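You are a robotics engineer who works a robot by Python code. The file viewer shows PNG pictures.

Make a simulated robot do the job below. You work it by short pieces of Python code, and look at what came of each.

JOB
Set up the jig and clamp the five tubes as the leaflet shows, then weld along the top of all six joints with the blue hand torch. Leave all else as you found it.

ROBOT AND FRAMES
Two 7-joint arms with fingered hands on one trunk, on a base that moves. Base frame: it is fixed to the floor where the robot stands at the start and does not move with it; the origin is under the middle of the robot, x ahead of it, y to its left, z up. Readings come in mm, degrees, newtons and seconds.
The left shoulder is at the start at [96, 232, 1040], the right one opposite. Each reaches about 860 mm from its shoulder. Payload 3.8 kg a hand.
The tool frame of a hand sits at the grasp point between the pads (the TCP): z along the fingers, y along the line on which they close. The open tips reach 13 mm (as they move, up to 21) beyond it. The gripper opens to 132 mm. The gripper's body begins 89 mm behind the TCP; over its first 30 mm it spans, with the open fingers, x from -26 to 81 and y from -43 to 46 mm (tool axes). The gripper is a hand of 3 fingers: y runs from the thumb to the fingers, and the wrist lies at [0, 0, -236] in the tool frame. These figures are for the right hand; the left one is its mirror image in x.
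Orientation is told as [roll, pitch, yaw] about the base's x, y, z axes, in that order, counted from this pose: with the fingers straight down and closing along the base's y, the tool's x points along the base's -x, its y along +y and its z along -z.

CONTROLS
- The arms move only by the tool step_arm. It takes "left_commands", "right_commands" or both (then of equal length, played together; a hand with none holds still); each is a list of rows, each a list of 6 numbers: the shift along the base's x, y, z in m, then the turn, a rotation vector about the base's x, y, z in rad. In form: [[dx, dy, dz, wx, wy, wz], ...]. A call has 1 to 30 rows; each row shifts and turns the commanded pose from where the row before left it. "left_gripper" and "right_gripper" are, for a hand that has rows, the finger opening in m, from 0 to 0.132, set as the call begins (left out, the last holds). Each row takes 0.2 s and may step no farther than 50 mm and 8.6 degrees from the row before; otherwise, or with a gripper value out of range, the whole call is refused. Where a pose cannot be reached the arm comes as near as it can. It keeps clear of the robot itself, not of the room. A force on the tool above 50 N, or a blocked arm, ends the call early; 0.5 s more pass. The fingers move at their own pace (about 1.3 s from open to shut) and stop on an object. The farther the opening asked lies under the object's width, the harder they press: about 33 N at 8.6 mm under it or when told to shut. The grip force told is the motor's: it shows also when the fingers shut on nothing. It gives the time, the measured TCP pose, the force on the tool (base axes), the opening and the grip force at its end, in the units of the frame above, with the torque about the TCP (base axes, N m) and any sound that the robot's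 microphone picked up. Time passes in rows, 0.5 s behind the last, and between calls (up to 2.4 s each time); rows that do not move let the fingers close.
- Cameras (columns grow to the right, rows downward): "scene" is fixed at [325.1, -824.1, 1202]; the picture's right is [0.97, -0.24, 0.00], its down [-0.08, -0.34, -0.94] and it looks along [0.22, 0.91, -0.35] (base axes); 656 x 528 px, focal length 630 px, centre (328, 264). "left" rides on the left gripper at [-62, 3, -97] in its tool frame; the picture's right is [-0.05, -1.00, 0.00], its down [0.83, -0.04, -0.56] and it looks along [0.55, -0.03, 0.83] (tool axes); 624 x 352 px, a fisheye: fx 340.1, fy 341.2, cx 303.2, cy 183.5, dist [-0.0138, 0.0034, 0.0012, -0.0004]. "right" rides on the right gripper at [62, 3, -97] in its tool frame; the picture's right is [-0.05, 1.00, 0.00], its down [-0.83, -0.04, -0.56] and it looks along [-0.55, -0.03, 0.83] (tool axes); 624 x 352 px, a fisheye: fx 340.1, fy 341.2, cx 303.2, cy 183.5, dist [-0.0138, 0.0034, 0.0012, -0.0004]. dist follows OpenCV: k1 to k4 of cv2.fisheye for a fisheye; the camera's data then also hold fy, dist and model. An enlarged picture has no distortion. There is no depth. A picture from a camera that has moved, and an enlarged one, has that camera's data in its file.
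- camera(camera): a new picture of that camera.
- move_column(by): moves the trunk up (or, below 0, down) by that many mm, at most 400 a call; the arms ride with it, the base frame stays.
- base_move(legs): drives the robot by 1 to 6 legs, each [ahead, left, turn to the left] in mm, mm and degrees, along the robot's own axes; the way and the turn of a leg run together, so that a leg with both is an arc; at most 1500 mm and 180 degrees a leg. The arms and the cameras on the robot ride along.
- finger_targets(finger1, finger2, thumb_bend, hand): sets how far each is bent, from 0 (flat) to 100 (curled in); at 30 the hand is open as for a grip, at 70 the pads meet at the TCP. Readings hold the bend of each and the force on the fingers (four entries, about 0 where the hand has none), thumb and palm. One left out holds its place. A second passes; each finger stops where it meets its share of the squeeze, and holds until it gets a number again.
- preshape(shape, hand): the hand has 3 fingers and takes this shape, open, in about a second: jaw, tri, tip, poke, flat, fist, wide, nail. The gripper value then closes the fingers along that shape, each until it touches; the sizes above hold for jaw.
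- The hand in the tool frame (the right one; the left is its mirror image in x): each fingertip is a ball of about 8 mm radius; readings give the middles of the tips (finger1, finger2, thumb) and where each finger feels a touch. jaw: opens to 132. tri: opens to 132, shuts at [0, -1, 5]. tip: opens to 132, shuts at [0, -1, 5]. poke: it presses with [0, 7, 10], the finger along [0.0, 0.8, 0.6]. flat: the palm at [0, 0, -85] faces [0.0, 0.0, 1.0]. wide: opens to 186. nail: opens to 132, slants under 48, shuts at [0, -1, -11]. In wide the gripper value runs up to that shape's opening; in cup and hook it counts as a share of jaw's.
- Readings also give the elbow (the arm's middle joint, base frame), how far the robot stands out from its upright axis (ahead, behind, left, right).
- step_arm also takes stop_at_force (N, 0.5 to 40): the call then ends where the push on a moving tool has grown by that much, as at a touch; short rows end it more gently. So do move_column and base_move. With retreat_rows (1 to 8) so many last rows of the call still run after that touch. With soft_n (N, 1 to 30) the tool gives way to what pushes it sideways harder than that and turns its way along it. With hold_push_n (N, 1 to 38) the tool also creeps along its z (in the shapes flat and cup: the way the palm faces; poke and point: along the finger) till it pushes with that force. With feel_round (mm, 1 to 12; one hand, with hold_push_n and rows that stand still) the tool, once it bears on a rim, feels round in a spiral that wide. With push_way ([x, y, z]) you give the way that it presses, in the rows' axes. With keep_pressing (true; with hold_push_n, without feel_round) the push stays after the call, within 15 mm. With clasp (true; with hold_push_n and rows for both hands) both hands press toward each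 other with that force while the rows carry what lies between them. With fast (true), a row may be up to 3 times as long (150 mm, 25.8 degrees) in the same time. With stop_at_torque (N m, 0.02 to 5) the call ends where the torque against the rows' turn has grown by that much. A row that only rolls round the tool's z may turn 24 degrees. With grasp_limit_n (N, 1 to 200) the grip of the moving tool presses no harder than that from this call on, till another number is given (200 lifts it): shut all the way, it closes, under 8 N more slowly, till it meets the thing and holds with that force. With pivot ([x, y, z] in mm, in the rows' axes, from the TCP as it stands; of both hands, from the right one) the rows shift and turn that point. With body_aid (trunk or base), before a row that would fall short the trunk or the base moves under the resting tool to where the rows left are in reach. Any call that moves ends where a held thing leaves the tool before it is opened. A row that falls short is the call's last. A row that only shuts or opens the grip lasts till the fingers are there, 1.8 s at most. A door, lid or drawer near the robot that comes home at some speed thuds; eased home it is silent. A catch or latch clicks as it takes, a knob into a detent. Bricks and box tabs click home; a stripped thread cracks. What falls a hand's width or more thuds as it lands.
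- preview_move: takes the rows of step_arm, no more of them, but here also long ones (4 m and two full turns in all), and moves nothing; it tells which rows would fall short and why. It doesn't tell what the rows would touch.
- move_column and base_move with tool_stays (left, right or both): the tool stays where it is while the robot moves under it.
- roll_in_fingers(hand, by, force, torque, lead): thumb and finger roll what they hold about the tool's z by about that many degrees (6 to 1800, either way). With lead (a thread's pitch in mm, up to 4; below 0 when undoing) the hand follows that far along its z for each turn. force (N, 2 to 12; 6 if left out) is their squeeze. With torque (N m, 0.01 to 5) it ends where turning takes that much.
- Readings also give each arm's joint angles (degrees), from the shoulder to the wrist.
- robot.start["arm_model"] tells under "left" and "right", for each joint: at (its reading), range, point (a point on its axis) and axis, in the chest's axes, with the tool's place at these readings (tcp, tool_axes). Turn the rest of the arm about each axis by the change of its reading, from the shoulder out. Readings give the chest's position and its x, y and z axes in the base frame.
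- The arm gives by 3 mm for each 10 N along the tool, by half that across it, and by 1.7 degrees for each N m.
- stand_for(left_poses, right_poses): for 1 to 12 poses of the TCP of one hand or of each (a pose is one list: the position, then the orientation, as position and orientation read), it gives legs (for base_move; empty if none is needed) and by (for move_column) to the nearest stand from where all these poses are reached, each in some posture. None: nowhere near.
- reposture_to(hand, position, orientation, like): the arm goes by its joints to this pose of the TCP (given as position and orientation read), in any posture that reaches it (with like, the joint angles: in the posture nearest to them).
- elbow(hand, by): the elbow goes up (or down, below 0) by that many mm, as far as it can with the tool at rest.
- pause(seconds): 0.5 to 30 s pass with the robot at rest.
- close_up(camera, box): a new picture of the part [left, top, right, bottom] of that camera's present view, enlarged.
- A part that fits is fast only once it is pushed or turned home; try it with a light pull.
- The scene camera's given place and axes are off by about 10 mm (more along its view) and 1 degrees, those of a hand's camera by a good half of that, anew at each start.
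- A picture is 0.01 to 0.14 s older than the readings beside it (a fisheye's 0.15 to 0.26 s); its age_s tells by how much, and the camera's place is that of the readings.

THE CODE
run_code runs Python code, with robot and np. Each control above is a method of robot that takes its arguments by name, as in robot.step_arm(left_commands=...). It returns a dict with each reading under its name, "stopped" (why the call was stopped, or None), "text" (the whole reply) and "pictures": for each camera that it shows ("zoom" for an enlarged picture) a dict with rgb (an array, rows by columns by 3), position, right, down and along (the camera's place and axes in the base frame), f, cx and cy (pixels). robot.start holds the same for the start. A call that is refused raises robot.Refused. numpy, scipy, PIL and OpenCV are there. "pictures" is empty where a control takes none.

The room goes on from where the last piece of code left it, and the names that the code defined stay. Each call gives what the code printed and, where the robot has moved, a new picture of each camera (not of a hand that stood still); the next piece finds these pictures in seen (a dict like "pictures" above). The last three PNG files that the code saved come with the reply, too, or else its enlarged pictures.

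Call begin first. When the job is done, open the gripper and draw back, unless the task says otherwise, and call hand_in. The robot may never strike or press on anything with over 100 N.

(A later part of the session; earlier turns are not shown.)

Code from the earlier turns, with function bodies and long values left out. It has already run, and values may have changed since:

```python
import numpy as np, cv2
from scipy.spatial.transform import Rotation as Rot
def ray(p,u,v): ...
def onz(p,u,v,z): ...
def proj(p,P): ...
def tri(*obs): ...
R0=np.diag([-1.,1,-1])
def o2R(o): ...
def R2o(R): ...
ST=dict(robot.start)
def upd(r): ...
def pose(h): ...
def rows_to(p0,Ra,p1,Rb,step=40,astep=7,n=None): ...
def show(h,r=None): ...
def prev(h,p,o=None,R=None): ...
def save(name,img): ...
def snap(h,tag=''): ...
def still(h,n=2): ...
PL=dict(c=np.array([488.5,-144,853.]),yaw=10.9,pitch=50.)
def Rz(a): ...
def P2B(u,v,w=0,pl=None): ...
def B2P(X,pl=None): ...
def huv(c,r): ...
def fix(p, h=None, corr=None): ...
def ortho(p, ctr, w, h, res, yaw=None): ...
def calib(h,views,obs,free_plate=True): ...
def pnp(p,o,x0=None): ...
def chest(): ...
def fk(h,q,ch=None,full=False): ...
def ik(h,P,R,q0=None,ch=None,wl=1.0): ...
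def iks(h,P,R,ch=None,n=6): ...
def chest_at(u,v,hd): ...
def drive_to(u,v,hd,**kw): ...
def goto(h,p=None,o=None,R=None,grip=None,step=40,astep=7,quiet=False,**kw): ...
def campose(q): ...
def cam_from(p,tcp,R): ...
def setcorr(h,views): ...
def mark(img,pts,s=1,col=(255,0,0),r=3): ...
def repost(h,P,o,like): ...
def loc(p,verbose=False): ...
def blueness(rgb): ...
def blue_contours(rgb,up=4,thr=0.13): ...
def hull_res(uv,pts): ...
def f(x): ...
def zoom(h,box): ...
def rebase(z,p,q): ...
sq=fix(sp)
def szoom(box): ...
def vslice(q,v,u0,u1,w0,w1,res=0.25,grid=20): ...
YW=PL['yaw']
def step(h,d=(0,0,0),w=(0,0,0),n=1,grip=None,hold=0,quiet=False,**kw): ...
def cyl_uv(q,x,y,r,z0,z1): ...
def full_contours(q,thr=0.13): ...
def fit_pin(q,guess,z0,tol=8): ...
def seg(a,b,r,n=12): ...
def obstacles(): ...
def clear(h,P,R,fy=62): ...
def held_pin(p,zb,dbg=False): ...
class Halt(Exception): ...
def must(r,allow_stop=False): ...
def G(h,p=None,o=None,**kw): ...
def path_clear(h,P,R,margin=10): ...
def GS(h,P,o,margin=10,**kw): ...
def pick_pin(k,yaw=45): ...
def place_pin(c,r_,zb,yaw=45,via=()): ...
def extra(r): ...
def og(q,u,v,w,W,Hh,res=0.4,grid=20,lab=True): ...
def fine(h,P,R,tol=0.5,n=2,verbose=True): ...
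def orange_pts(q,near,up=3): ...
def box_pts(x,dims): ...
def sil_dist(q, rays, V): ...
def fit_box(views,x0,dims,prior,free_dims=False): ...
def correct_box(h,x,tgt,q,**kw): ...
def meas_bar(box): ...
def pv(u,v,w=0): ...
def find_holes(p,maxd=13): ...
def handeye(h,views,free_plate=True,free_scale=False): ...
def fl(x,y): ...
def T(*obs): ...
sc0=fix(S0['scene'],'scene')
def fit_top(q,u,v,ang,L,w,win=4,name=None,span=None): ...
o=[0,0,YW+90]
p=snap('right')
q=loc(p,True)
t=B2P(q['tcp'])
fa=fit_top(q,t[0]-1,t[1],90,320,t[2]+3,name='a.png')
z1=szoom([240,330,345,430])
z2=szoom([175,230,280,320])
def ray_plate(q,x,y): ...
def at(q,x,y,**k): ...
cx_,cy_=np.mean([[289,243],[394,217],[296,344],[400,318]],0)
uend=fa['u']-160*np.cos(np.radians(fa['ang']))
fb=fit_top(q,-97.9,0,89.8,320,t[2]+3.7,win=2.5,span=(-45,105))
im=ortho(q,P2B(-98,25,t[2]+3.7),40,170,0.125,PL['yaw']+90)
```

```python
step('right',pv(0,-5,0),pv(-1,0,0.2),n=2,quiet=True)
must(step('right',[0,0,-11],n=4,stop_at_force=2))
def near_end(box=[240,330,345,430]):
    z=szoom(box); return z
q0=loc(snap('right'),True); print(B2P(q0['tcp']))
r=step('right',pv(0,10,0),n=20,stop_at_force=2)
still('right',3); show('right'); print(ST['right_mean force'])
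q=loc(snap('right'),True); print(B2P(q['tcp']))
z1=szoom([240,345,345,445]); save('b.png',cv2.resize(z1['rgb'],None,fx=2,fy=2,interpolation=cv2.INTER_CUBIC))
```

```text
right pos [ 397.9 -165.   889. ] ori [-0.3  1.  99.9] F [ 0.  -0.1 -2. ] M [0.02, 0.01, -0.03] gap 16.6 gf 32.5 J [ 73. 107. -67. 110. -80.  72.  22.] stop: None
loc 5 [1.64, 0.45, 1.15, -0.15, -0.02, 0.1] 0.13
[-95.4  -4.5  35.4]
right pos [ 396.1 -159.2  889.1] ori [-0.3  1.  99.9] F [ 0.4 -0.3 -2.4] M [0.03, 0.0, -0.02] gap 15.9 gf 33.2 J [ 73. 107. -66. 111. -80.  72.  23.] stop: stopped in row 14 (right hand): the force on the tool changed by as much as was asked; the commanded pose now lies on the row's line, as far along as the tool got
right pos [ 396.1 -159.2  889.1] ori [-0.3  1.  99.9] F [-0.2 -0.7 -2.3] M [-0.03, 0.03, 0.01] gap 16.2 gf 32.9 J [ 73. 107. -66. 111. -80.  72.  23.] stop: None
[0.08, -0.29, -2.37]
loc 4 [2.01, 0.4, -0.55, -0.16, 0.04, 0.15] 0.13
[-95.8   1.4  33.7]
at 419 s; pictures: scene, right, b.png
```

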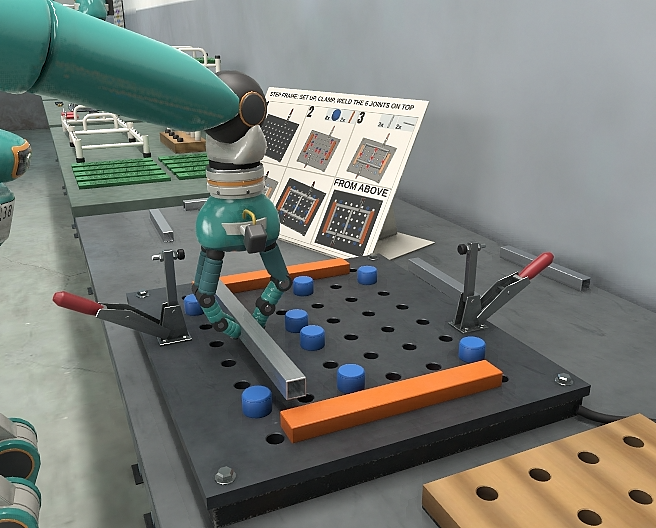

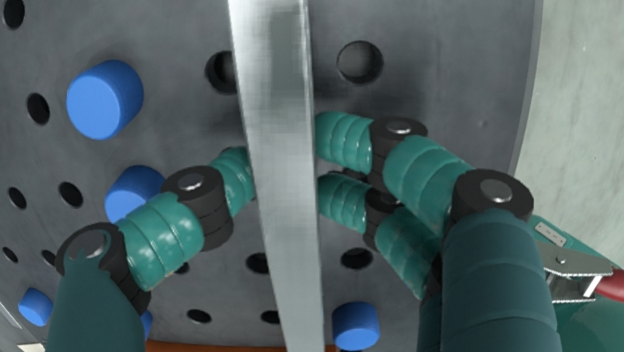

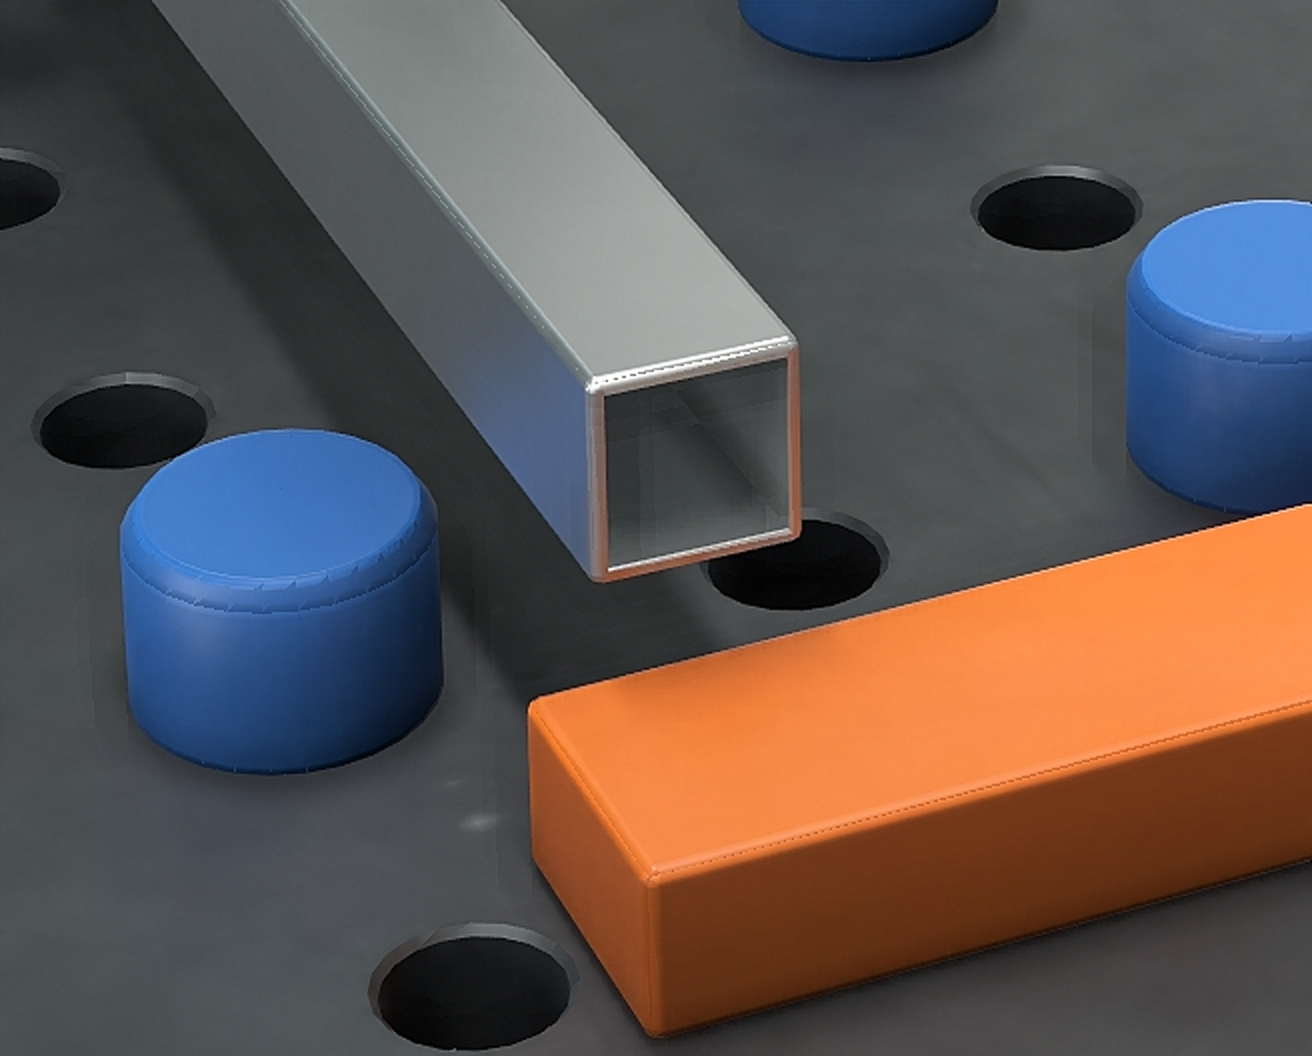

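```python
t=B2P(q['tcp'])
fb=fit_top(q,-97,0,90,320,t[2]+3.7,win=3,span=(-45,105)); print(fb)
uend=fb['u']-160*np.cos(np.radians(fb['ang']))
print(at(z1,347.3,230.3,u=uend),at(z1,347.3,230.3,v=-159))
step('right',pv(0,-0.5,-3),pv(2.4,0,0),n=3,hold=1)
r=step('right',[0,0,-18],n=12,stop_at_force=4)
still('right',3); show('right'); print(ST['right_mean force'])
q=loc(snap('right'),True); print(B2P(q['tcp']))
z1=szoom([240,345,345,445]); save('b.png',cv2.resize(z1['rgb'],None,fx=2,fy=2,interpolation=cv2.INTER_CUBIC))
```

```text
{'u': -96.39, 'v': 0.0, 'ang': 89.84, 'ends': [None, None], 'width': 19.0, 'n': 26, 'span': (-42.0, 94.0)}
[ -96.8 -157.7   34.8] [ -97.3 -159.    35.6]
right pos [ 396.9 -160.4  885.9] ori [ -0.4  -1.4 100.1] F [-0.1 -0.1 -3.3] M [0.01, 0.0, -0.01] gap 16.3 gf 33.0 J [ 72. 108. -67. 110. -78.  70.  20.] stop: None
right pos [ 398.  -160.4  870.5] ori [ -0.4  -1.4 100.1] F [-0.4 -0.5 -2.4] M [0.0, 0.02, 0.03] gap 16.5 gf 33.3 J [ 71. 107. -67. 109. -79.  68.  21.] stop: stopped in row 12 (right hand): the force on the tool changed by as much as was asked; the commanded pose now lies on the row's line, as far along as the tool got
right pos [ 398.1 -160.4  870.5] ori [ -0.4  -1.4 100.1] F [-0.5 -1.2 -1.8] M [0.02, -0.01, 0.02] gap 16.5 gf 33.1 J [ 71. 107. -67. 109. -79.  68.  21.] stop: None
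[-0.13, -0.4, -1.87]
loc 4 [0.85, 0.62, 0.93, -0.19, 0.15, 0.03] 0.14
[-95.2   0.3  16.6]
at 423 s; pictures: scene, right, b.png
```

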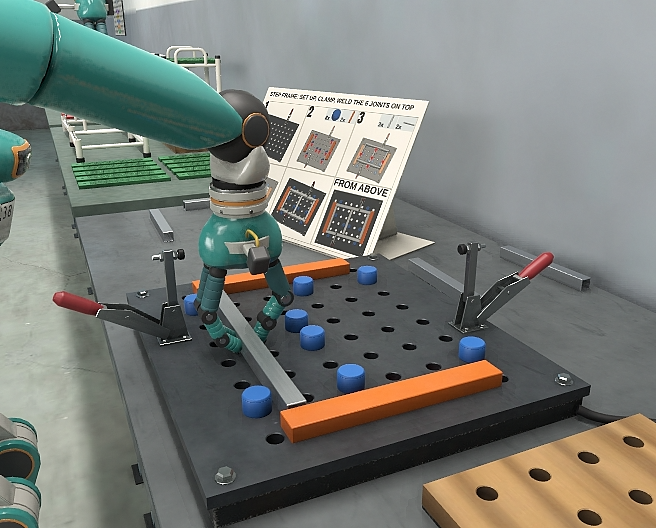

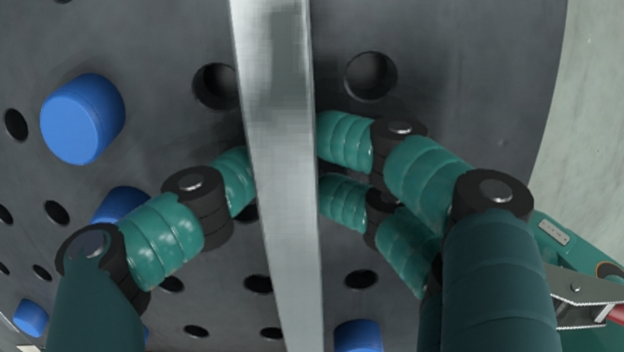

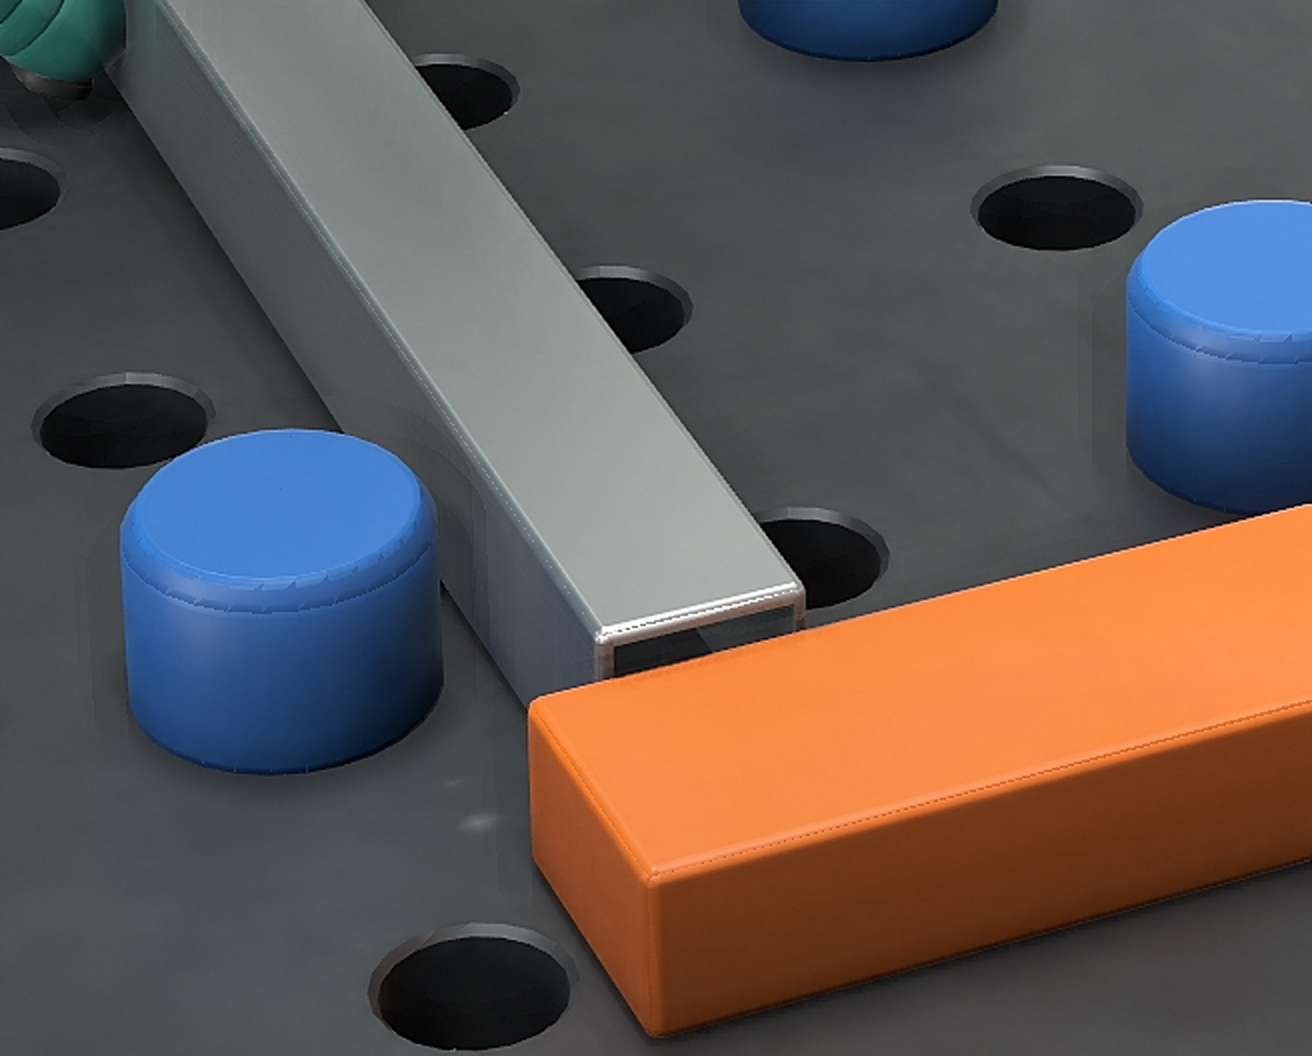

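```python
r=step('right',pv(-9,0,0),n=12,stop_at_force=6)
still('right',3); print(ST['right_mean force'])
step('right',n=1,hold=3,grip=36,quiet=True)
step('right',[0,0,40],n=4,quiet=True)
GS('right',P2B(-60,-130,150),[0,0,YW+90],grip=132); still('right',3)
q=loc(snap('right'),True)
print(fit_top(q,-101,0,90,320,21,name='a.png'))
save('b.png',og(q,-100,0,21,400,100,0.3,20))
```

```text
right pos [ 392.5 -161.2  872.2] ori [ -0.4  -1.6 100.2] F [ 1.5  0.  -3.3] M [0.02, -0.05, 0.04] gap 16.6 gf 33.3 J [ 70. 108. -67. 110. -78.  67.  21.] stop: stopped in row 12 (right hand): the force on the tool changed by as much as was asked; the commanded pose now lies on the row's line, as far along as the tool got
[2.48, 0.06, -2.9]
loc 24 [-0.33, 0.65, -1.08, 0.02, -0.06, 0.11] 0.12
{'u': -100.82, 'v': 0.0, 'ang': 90.12, 'ends': [None, None], 'width': 18.75, 'n': 55, 'span': (-154.0, 86.0)}
at 432 s; pictures: scene, right, a.png, b.png
```

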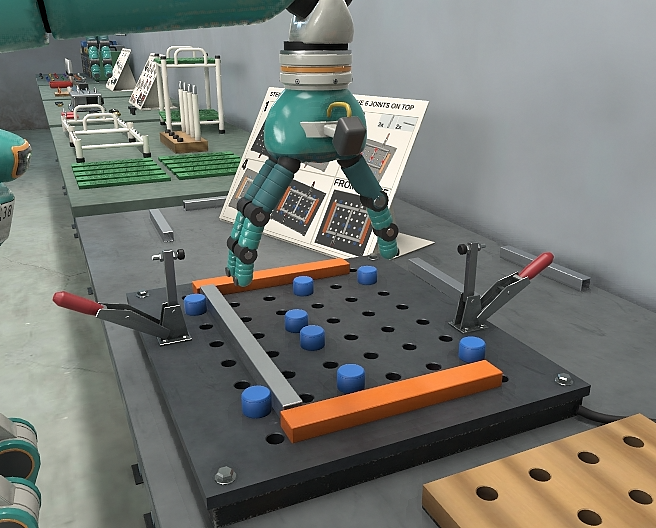

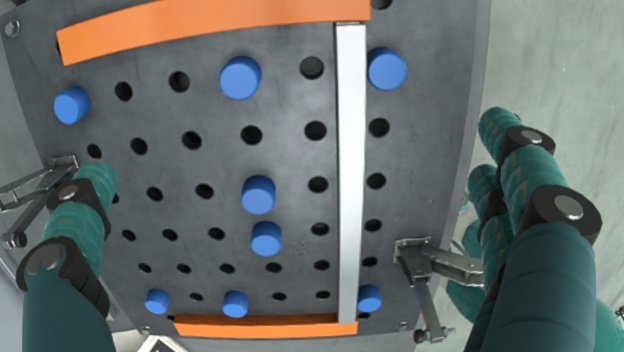

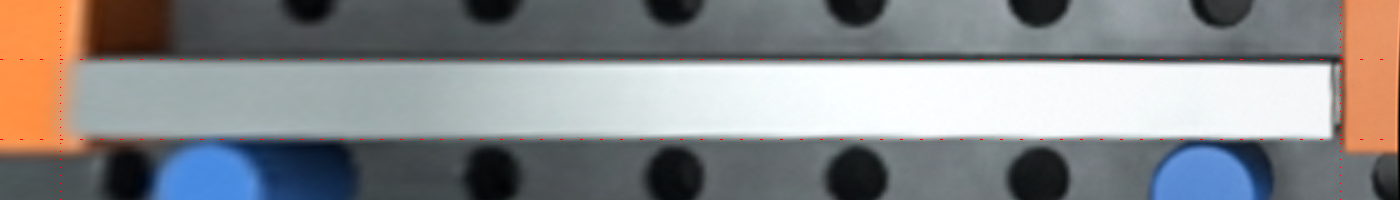

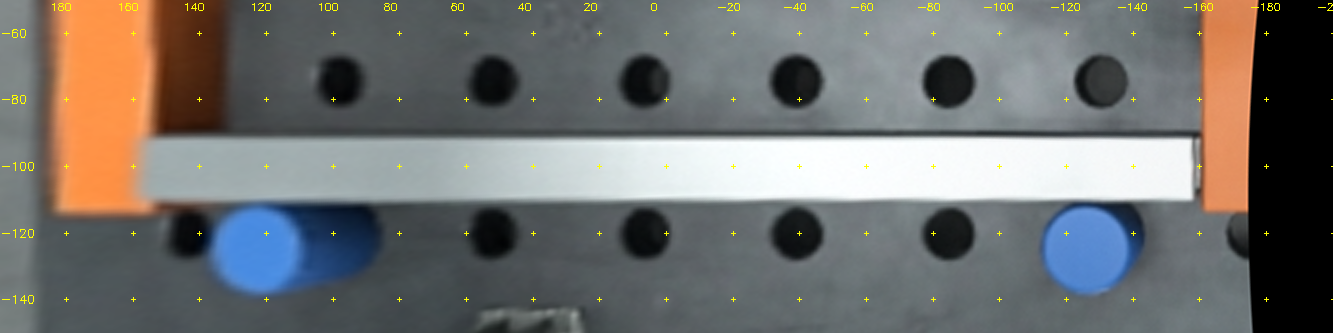

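```python
GS('right',P2B(-130,0,230),[0,0,YW+70])
def Ry(a): return Rot.from_euler('y',a,degrees=True).as_matrix()
def Rx(a): return Rot.from_euler('x',a,degrees=True).as_matrix()
RC=Rz(YW+1.5)@Ry(-11)@Rz(180)@R0
G('left',P2B(-30,765,130),R=RC,grip=132); still('left'); show('left')
q=loc(snap('left')); fc=fit_top(q,153,761,1.5,319,-16.5,win=6,name='a.png'); print(fc)
for P in (P2B(153,761,-18),P2B(140,761,30)):
    q_,e,m=ik('left',P,RC); print(np.round(q_),round(e,1),round(m),B2P(fk('left',q_,full=True)[2][3]))
print(B2P(ST['left_elbow']))
```

```text
left pos [330.2 603.2 986.2] ori [   0.2   10.7 -168.1] F [-0.9  0.7  0.4] M [-0.04, -0.02, 0.01] gap 131.8 gf 0.0 J [ 135.   91. -111.  120.  -80.   71.  143.] stop: None
{'u': 153.04, 'v': 759.65, 'ang': 1.1, 'ends': [159.625, -160.375], 'width': 19.25, 'n': 77, 'span': (-153.5, 150.5)}
[ 97.  61. -85.  71. -90.  67. 125.] 0.0 47 [-155.   884.1  284.1]
[103.  65. -88.  77. -86.  69. 127.] 0.0 45 [-165.3  895.7  319.3]
[-287.2  965.9  415. ]
at 435 s; pictures: scene, right, left, a.png
```

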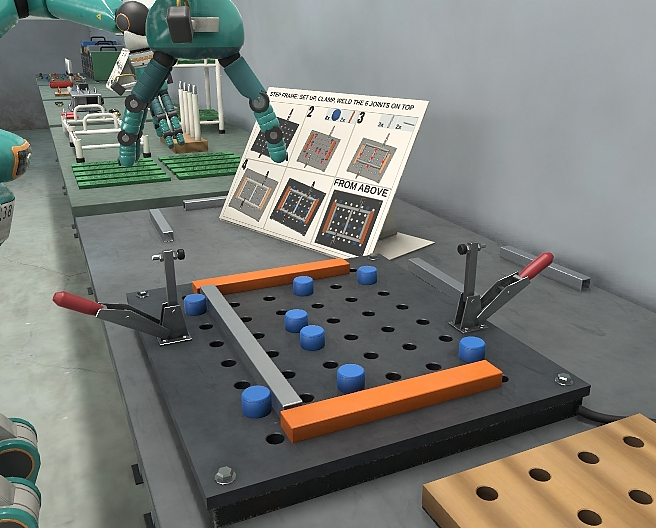

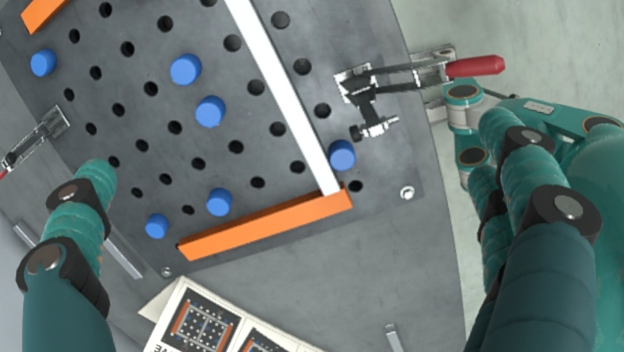

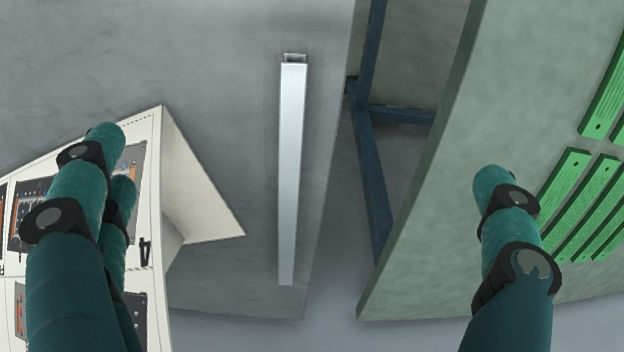

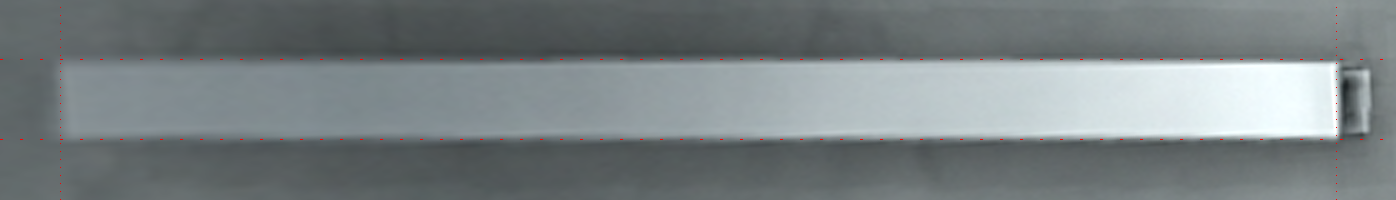

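```python
o1,d1=ray(q,163,105); _,d2=ray(q,170,345); n_=np.cross(d1,d2); os_,ds=ray(sc0,268.5,87); TL=os_+ds*((o1-os_)@n_)/(ds@n_); print('TL',B2P(TL))
RC=Rz(YW+1.1)@Ry(-7)@Rz(180)@R0
G('left',P2B(20,763,40),R=RC,grip=40); still('left',3)
must(goto('left',P2B(152,760,12),R=RC,step=15,stop_at_force=4)); still('left')
q=loc(snap('left')); fc=fit_top(q,153,760,1.1,319,-16.5,win=4,name='a.png'); print(fc,B2P(q['tcp']))
z=szoom([170,40,350,230]); save('b.png',z['rgb'])
```

```text
TL [183.5 694.4 229.2]
left pos [510.1 633.2 868.1] ori [  -0.1    6.8 -168.6] F [-1.  -0.4  0.1] M [0.0, -0.03, -0.01] gap 40.2 gf 0.1 J [ 111.   58. -107.   65.  -70.   64.  117.] stop: None
{'u': 152.99, 'v': 760.77, 'ang': 0.98, 'ends': [159.625, None], 'width': 19.5, 'n': 51, 'span': (-49.5, 150.5)} [152.9 761.4  13.5]
at 444 s; pictures: scene, left, a.png, b.png
```

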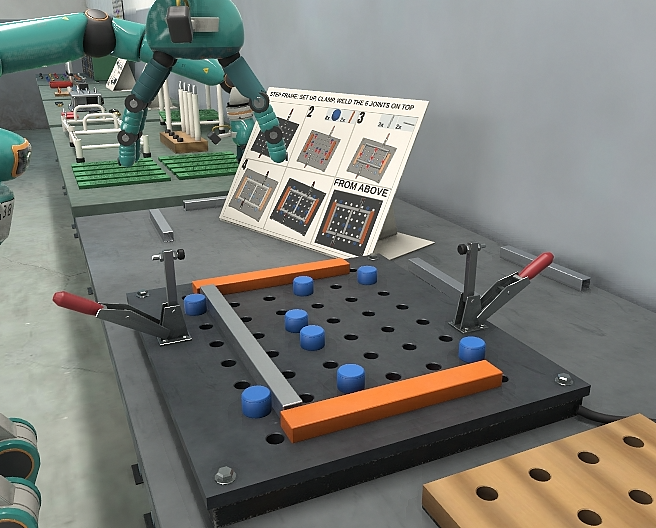

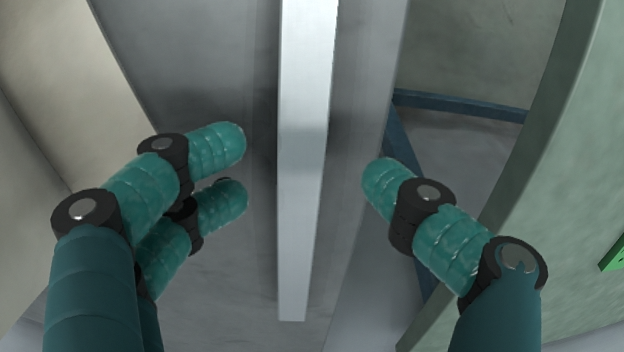

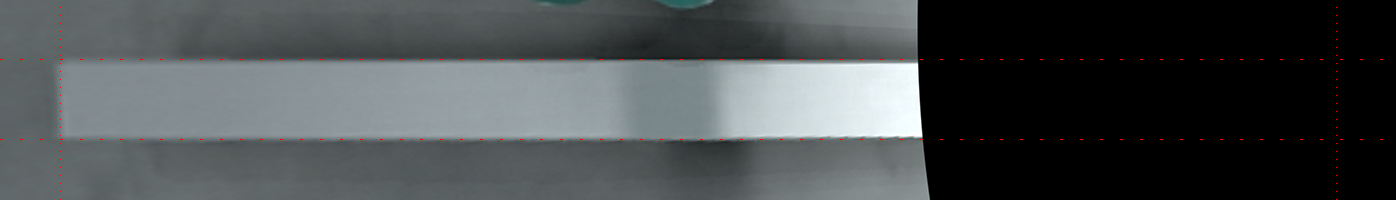

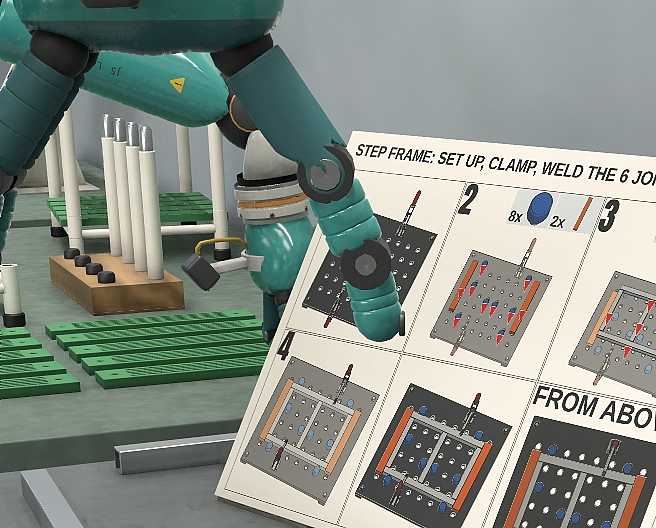

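```python
must(step('left',pv(-0.3,-0.5,-30.5),n=8,stop_at_force=4))
step('left',n=1,grip=0,hold=2,grasp_limit_n=35); print(ST['left_fingertips'],B2P(pose('left')[0]))
CG=snap('left')
must(step('left',[0,0,25],n=4,hold=3)); print(ST['left_mean force'])
G('left',P2B(-60,760,40),R=RC,step=20)
G('left',P2B(-90,740,110),R=RC,step=20)
RC2=Rz(YW+90)@Rz(180)@Ry(-7)@Rz(180)@R0
print(R2o(RC2),Rz(YW).T@RC2[:,2])
G('left',P2B(-70,660,110),R=RC2,step=20,astep=5); show('left')
```

```text
left pos [509.9 632.3 836.1] ori [  -0.1    6.8 -168.6] F [0.  0.4 0.3] M [0.01, 0.04, 0.03] gap 40.2 gf 0.0 J [ 108.   56. -107.   64.  -71.   61.  118.] stop: None
left pos [510.5 630.4 835.7] ori [   0.     6.8 -168.7] F [-0.9 -0.2  0.1] M [-0.02, 0.03, -0.01] gap 16.7 gf 32.8 J [ 108.   56. -107.   64.  -71.   61.  118.] stop: None
[[-10.9, 13.0, 4.2], [12.4, 14.9, 5.8], [-0.5, -15.1, 2.9]] [152.6 758.9 -19.1]
left pos [510.7 631.  861.3] ori [  -0.1    6.8 -168.6] F [-0.1  0.  -2.9] M [-0.01, 0.0, -0.02] gap 16.5 gf 33.1 J [ 110.   58. -106.   65.  -70.   63.  118.] stop: None
[0.29, 0.09, -2.85]
[  0.    7.  100.1] [-0.  -0.1 -1. ]
left pos [309.9 494.2 963.9] ori [ 0.3  6.7 99.9] F [-1.2 -0.1 -3.4] M [0.01, -0.03, 0.02] gap 16.5 gf 32.9 J [ 129.   80. -104.  120.  -69.   68.   60.] stop: None
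at 458 s; pictures: scene, left
```

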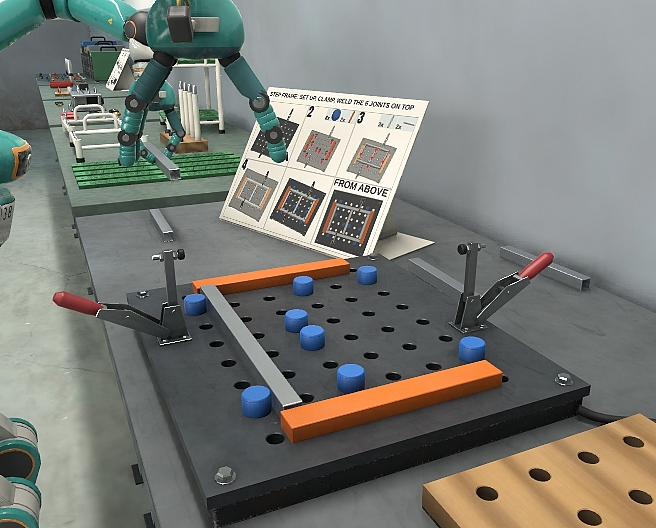

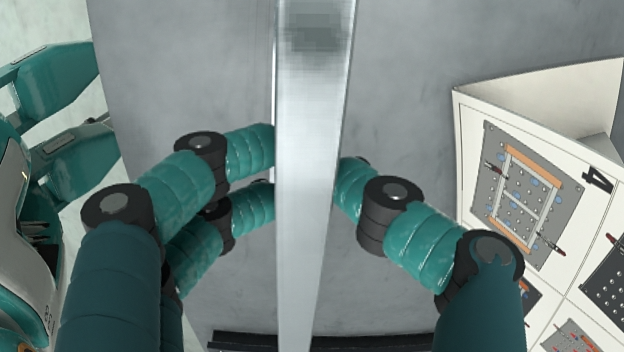

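```python
drive_to(-490,0,0); print(B2P(pose('left')[0]),B2P(pose('right')[0]))
def GR(h,P,R,margin=10,**kw):
    path_clear(h,P,R,margin); return G(h,P,R=R,**kw)
GR('left',P2B(50,60,90),RC2,step=20)
GR('left',P2B(96,0,48),RC2,step=12); still('left'); show('left')
GS('right',P2B(40,-300,190),[0,0,YW+90]); still('right'); show('right')
ql=loc(snap('left'),True); t=B2P(ql['tcp']); print(t,R2o(ql['R']))
fl_=fit_top(ql,t[0],t[1],90,319,t[2]+2.5,name='a.png'); print(fl_)
pr_=snap('right'); qr=loc(pr_,True)
save('b.png',cv2.resize(pr_['rgb'],None,fx=2,fy=2,interpolation=cv2.INTER_CUBIC))
```

```text
[[6.157398943369461, -469.27675154596244, 0.0]] None [13.9, -240.9, 9.7] [36.0, -236.3, 1129.6]
[-65.7 181.6 107.8] [-124.8 -478.1  228.1]
left pos [ 585.8 -125.8  903.2] ori [ -0.5   7.  100.3] F [-0.3  0.6 -3. ] M [0.04, -0.01, 0.01] gap 16.5 gf 32.5 J [ 120.   35. -100.   68.  -64.   69.   52.] stop: None
right pos [ 582.7 -433.2 1043.5] ori [ 0.1 -0.1 99.9] F [-0.2 -1.3  0.1] M [0.02, 0.0, 0.02] gap 130.9 gf 0.1 J [104.  73. -60.  89. -80. 105.  42.] stop: None
loc 6 [-0.37, 0.06, -0.09, -0.04, 0.13, -0.01] 0.22
[95.   0.1 47.9] [ -0.4   7.  100.3]
{'u': 95.7, 'v': 0.15, 'ang': 90.24, 'ends': [None, None], 'width': 19.5, 'n': 13, 'span': (-37.5, 58.5)}
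loc 9 [-0.18, 0.3, -0.36, -0.01, 0.07, -0.0] 0.04
at 470 s; pictures: scene, right, left, a.png, b.png
```

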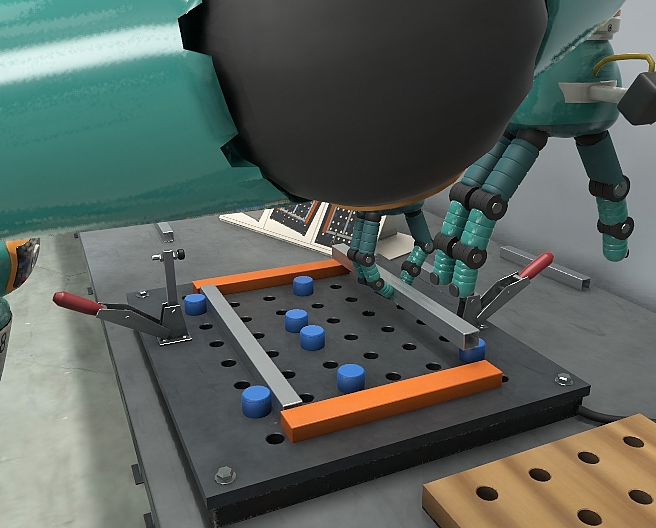

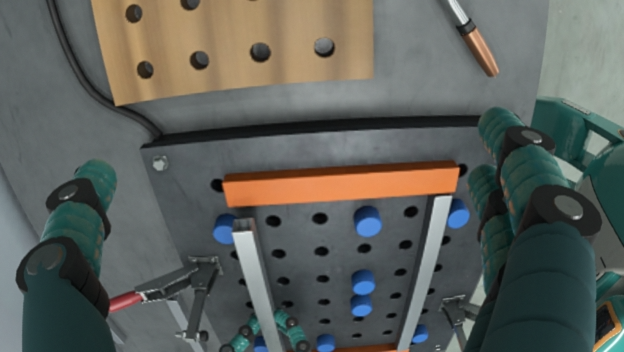

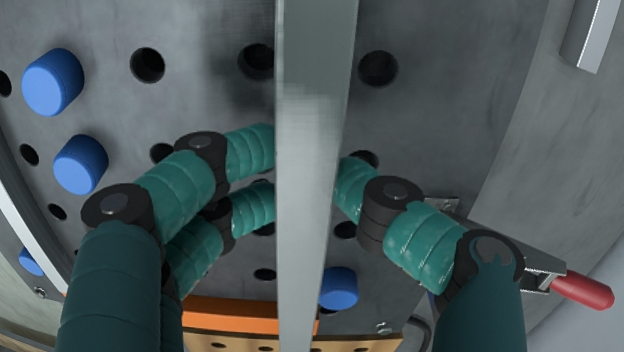

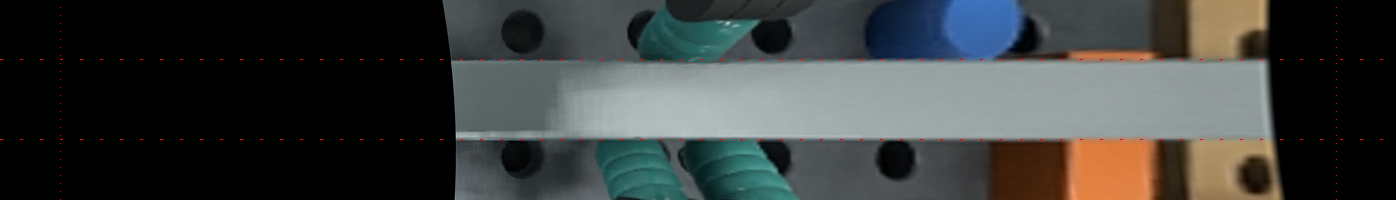

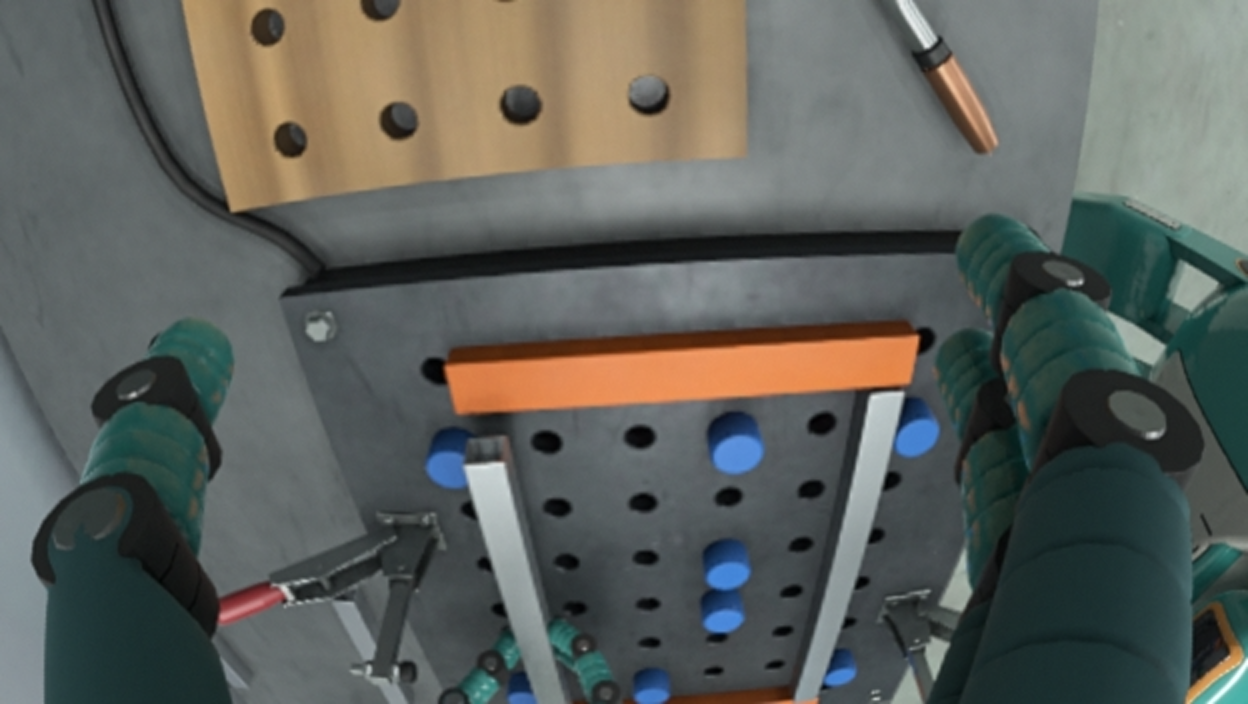

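```python
def hzoom(h,p,q,box): return rebase(zoom(h,box),p,q)
def zoom_at(cam,P,half,p=None,q=None):
    if cam=='scene':
        uv=proj(sq,P); return szoom([uv[0]-half*1.24,uv[1]-half,uv[0]+half*1.24,uv[1]+half])
    uv=proj(q,P); Hh,Ww=q['rgb'].shape[:2]
    box=[max(0,uv[0]-half),max(0,uv[1]-half),min(Ww,uv[0]+half),min(Hh,uv[1]+half)]
    return hzoom(cam,p,q,box)
def sq_pts(u,v,w,ang=90,h=10):
    s_,c_=np.sin(np.radians(ang)),np.cos(np.radians(ang))
    return np.array([P2B(u-s_*a,v+c_*a,w+b) for a in(-h,h) for b in(-h,h)])
E0=P2B(96,-159.5,40.5)
za=zoom_at('scene',E0,42); zb_=zoom_at('right',E0,50,pr_,qr); zc=zoom_at('scene',P2B(96,159.5,40),42)
save('a.png',np.hstack([mark(za['rgb'],proj(za,sq_pts(96.4,-159.5,40.5)),r=2),mark(zb_['rgb'],proj(zb_,sq_pts(96.4,-159.5,40.5)),r=2)[48:576]]))
save('b.png',mark(zc['rgb'],proj(zc,sq_pts(95,159.5,40.5)),r=2))
```

```text
at 470 s; pictures: a.png, b.png
```

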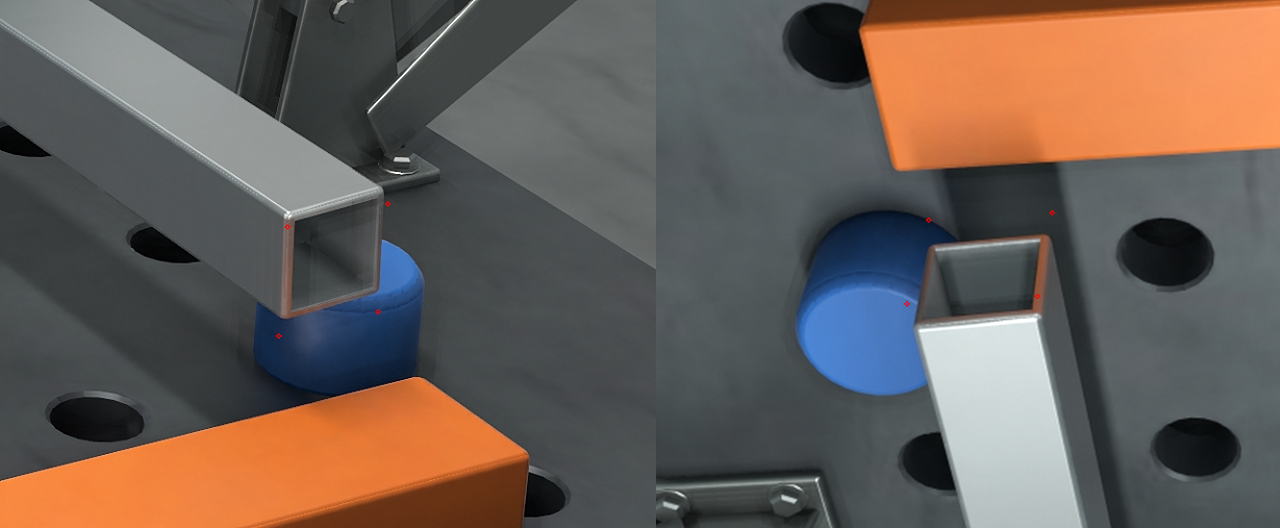

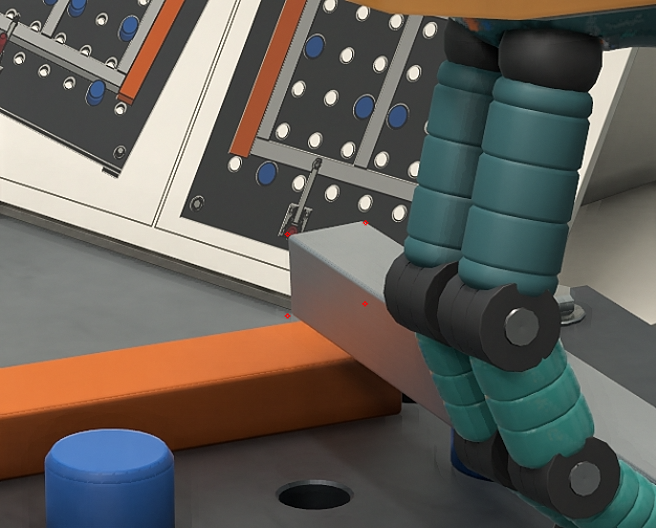

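```python
cs=[T((za,*a),(zb_,*b)) for a,b in [((286,216),(386,363)),((384,187),(259,372)),((285,319),(394,283)),((380,291),(275,292))]]
for c in cs: print(c)
C4=np.array([c[0] for c in cs]); end=C4.mean(0); print('end',end)
ex=(C4[1]+C4[3]-C4[0]-C4[2]); ez=(C4[0]+C4[1]-C4[2]-C4[3]); print('roll',np.degrees(np.arctan2(ex[2],ex[0])),np.degrees(np.arctan2(-ez[0],ez[2])))
print('far end top corners',at(zc,289,236,v=end[1]+319),at(zc,364,221,v=end[1]+319))
```

```text
(array([  86.1, -158.3,   52.5]), [0.8, 0.8])
(array([ 104.9, -159.2,   54.1]), [0.6, 0.6])
(array([  87.1, -158.6,   33.7]), [1.0, 1.0])
(array([ 105.9, -158.9,   34.7]), [0.9, 0.9])
end [  96.  -158.7   43.8]
roll 4.007631441227174 3.0045868642994615
far end top corners [ 85.8 160.3  49.6] [105.1 160.3  50.6]
at 470 s; pictures: none, as the robot has not moved
```

```python
step('left',pv(0.2,-0.8,-8),pv(0.66,3.3,-0.1),n=3,hold=1)
r=step('left',[0,0,-27],n=14,stop_at_force=3)
still('left',3); show('left'); print(ST['left_mean force'])
ql=loc(snap('left'),True); print(B2P(ql['tcp']))
E0=P2B(96,-159.5,15)
za=zoom_at('scene',E0,42); zc=zoom_at('scene',P2B(96,159.5,15),42)
save('a.png',np.hstack([mark(za['rgb'],proj(za,sq_pts(96.,-159.5,10)),r=2),mark(zc['rgb'],proj(zc,sq_pts(96,159.5,10)),r=2)]))
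```

```text
left pos [ 586.5 -128.   894.5] ori [  3.4   6.6 100.7] F [ 0.1  0.2 -3.4] M [0.03, 0.0, 0.01] gap 16.5 gf 32.8 J [118.  32. -99.  62. -62.  73.  49.] stop: None
left pos [ 587.3 -127.5  871.6] ori [  3.4   6.6 100.8] F [-0.1 -0.2 -1.8] M [0.0, 0.01, -0.01] gap 16.7 gf 33.0 J [ 116.   31. -100.   61.  -63.   71.   49.] stop: stopped in row 14 (left hand): the force on the tool changed by as much as was asked; the commanded pose now lies on the row's line, as far along as the tool got
left pos [ 587.3 -127.5  871.6] ori [  3.4   6.6 100.8] F [ 0.1 -0.3 -1.1] M [0.0, 0.03, -0.02] gap 16.7 gf 33.5 J [ 116.   31. -100.   61.  -63.   71.   49.] stop: None
[0.56, -0.06, -1.75]
loc 5 [-0.51, -1.35, 0.36, 0.19, -0.2, -0.03] 0.19
[95.2 -2.  17.2]
at 475 s; pictures: scene, left, a.png
```

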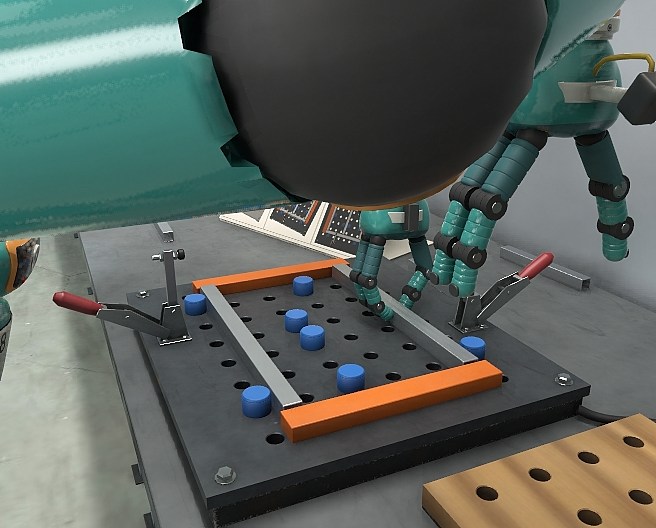

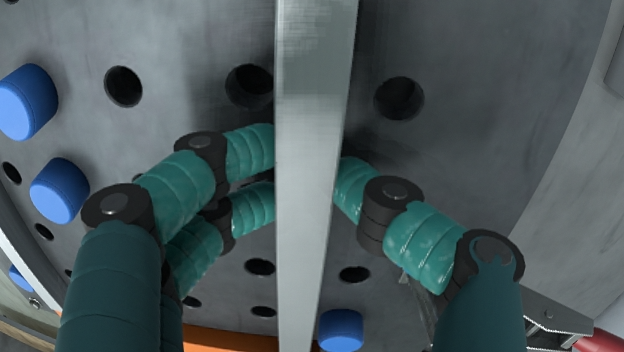

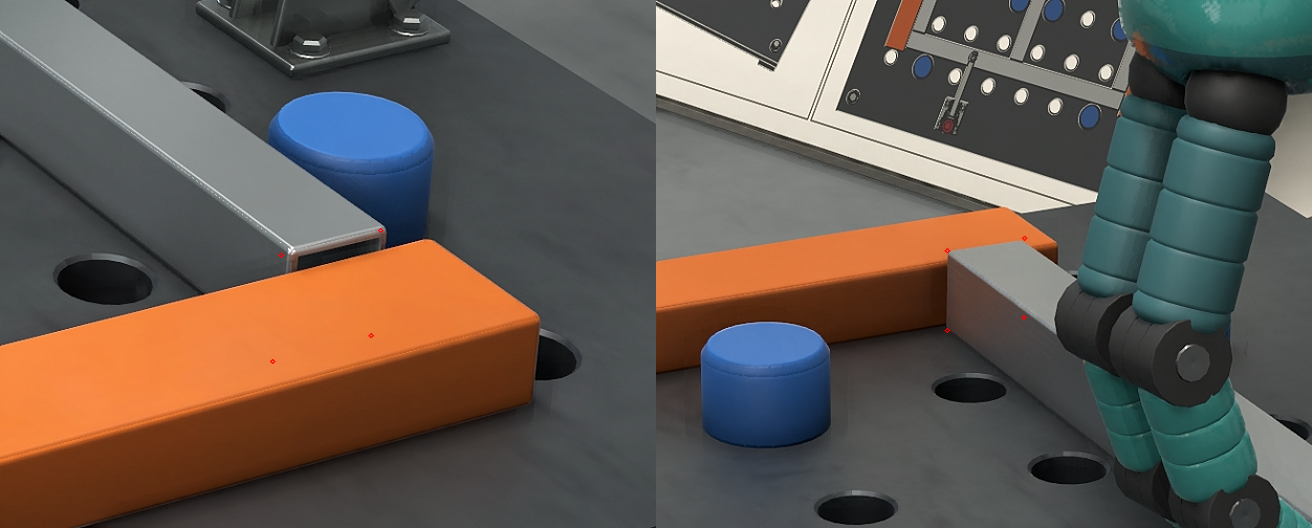

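```python
r=step('left',pv(9,0,0),n=12,stop_at_force=6)
still('left',3); print(ST['left_mean force'],B2P(pose('left')[0]))
step('left',n=1,hold=3,grip=36,quiet=True)
step('left',[0,0,40],n=4,quiet=True)
GS('left',P2B(50,130,150),[0,0,YW+90]); step('left',n=1,hold=5,grip=132,quiet=True)
q=loc(snap('left'),True)
print(fit_top(q,101,0,90,319,20,name='a.png'))
print(fit_top(q,-101,0,90,319,20))
GS('right',P2B(-120,-400,230),[0,0,YW+70])
GR('left',P2B(130,110,170),Rz(YW)@Ry(-20)@Rz(180)@R0); still('left'); show('left')
D1=snap('left'); d1=loc(D1,True)
save('b.png',og(d1,340,110,-16.5,360,300,0.4,20))
```

```text
left pos [ 592.4 -127.7  871.9] ori [  3.4   6.5 100.7] F [-1.6  0.8 -2.7] M [0.0, 0.0, -0.06] gap 16.7 gf 32.8 J [116.  30. -99.  59. -62.  72.  47.] stop: stopped in row 12 (left hand): the force on the tool changed by as much as was asked; the commanded pose now lies on the row's line, as far along as the tool got
[-2.02, -0.26, -2.12] [100.9  -1.9  17.1]
loc 24 [-0.73, -0.45, 0.56, -0.14, -0.11, 0.07] 0.07
{'u': 100.99, 'v': -0.0, 'ang': 90.08, 'ends': [None, None], 'width': 19.5, 'n': 55, 'span': (-141.5, 150.5)}
{'u': -100.88, 'v': 0.0, 'ang': 89.93, 'ends': [None, None], 'width': 19.25, 'n': 29, 'span': (-145.5, 150.5)}
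left pos [ 602.5  -12.7 1026.8] ori [  -0.2   20.2 -170.1] F [-0.1  0.5 -0.1] M [0.01, 0.0, -0.02] gap 132.0 gf 0.1 J [ 139.   53. -112.   86.  -73.   63.  146.] stop: None
loc 0 [0.0, 0.0, 0.0, 0.0, 0.0, 0.0] None
at 491 s; pictures: scene, right, left, a.png, b.png
```

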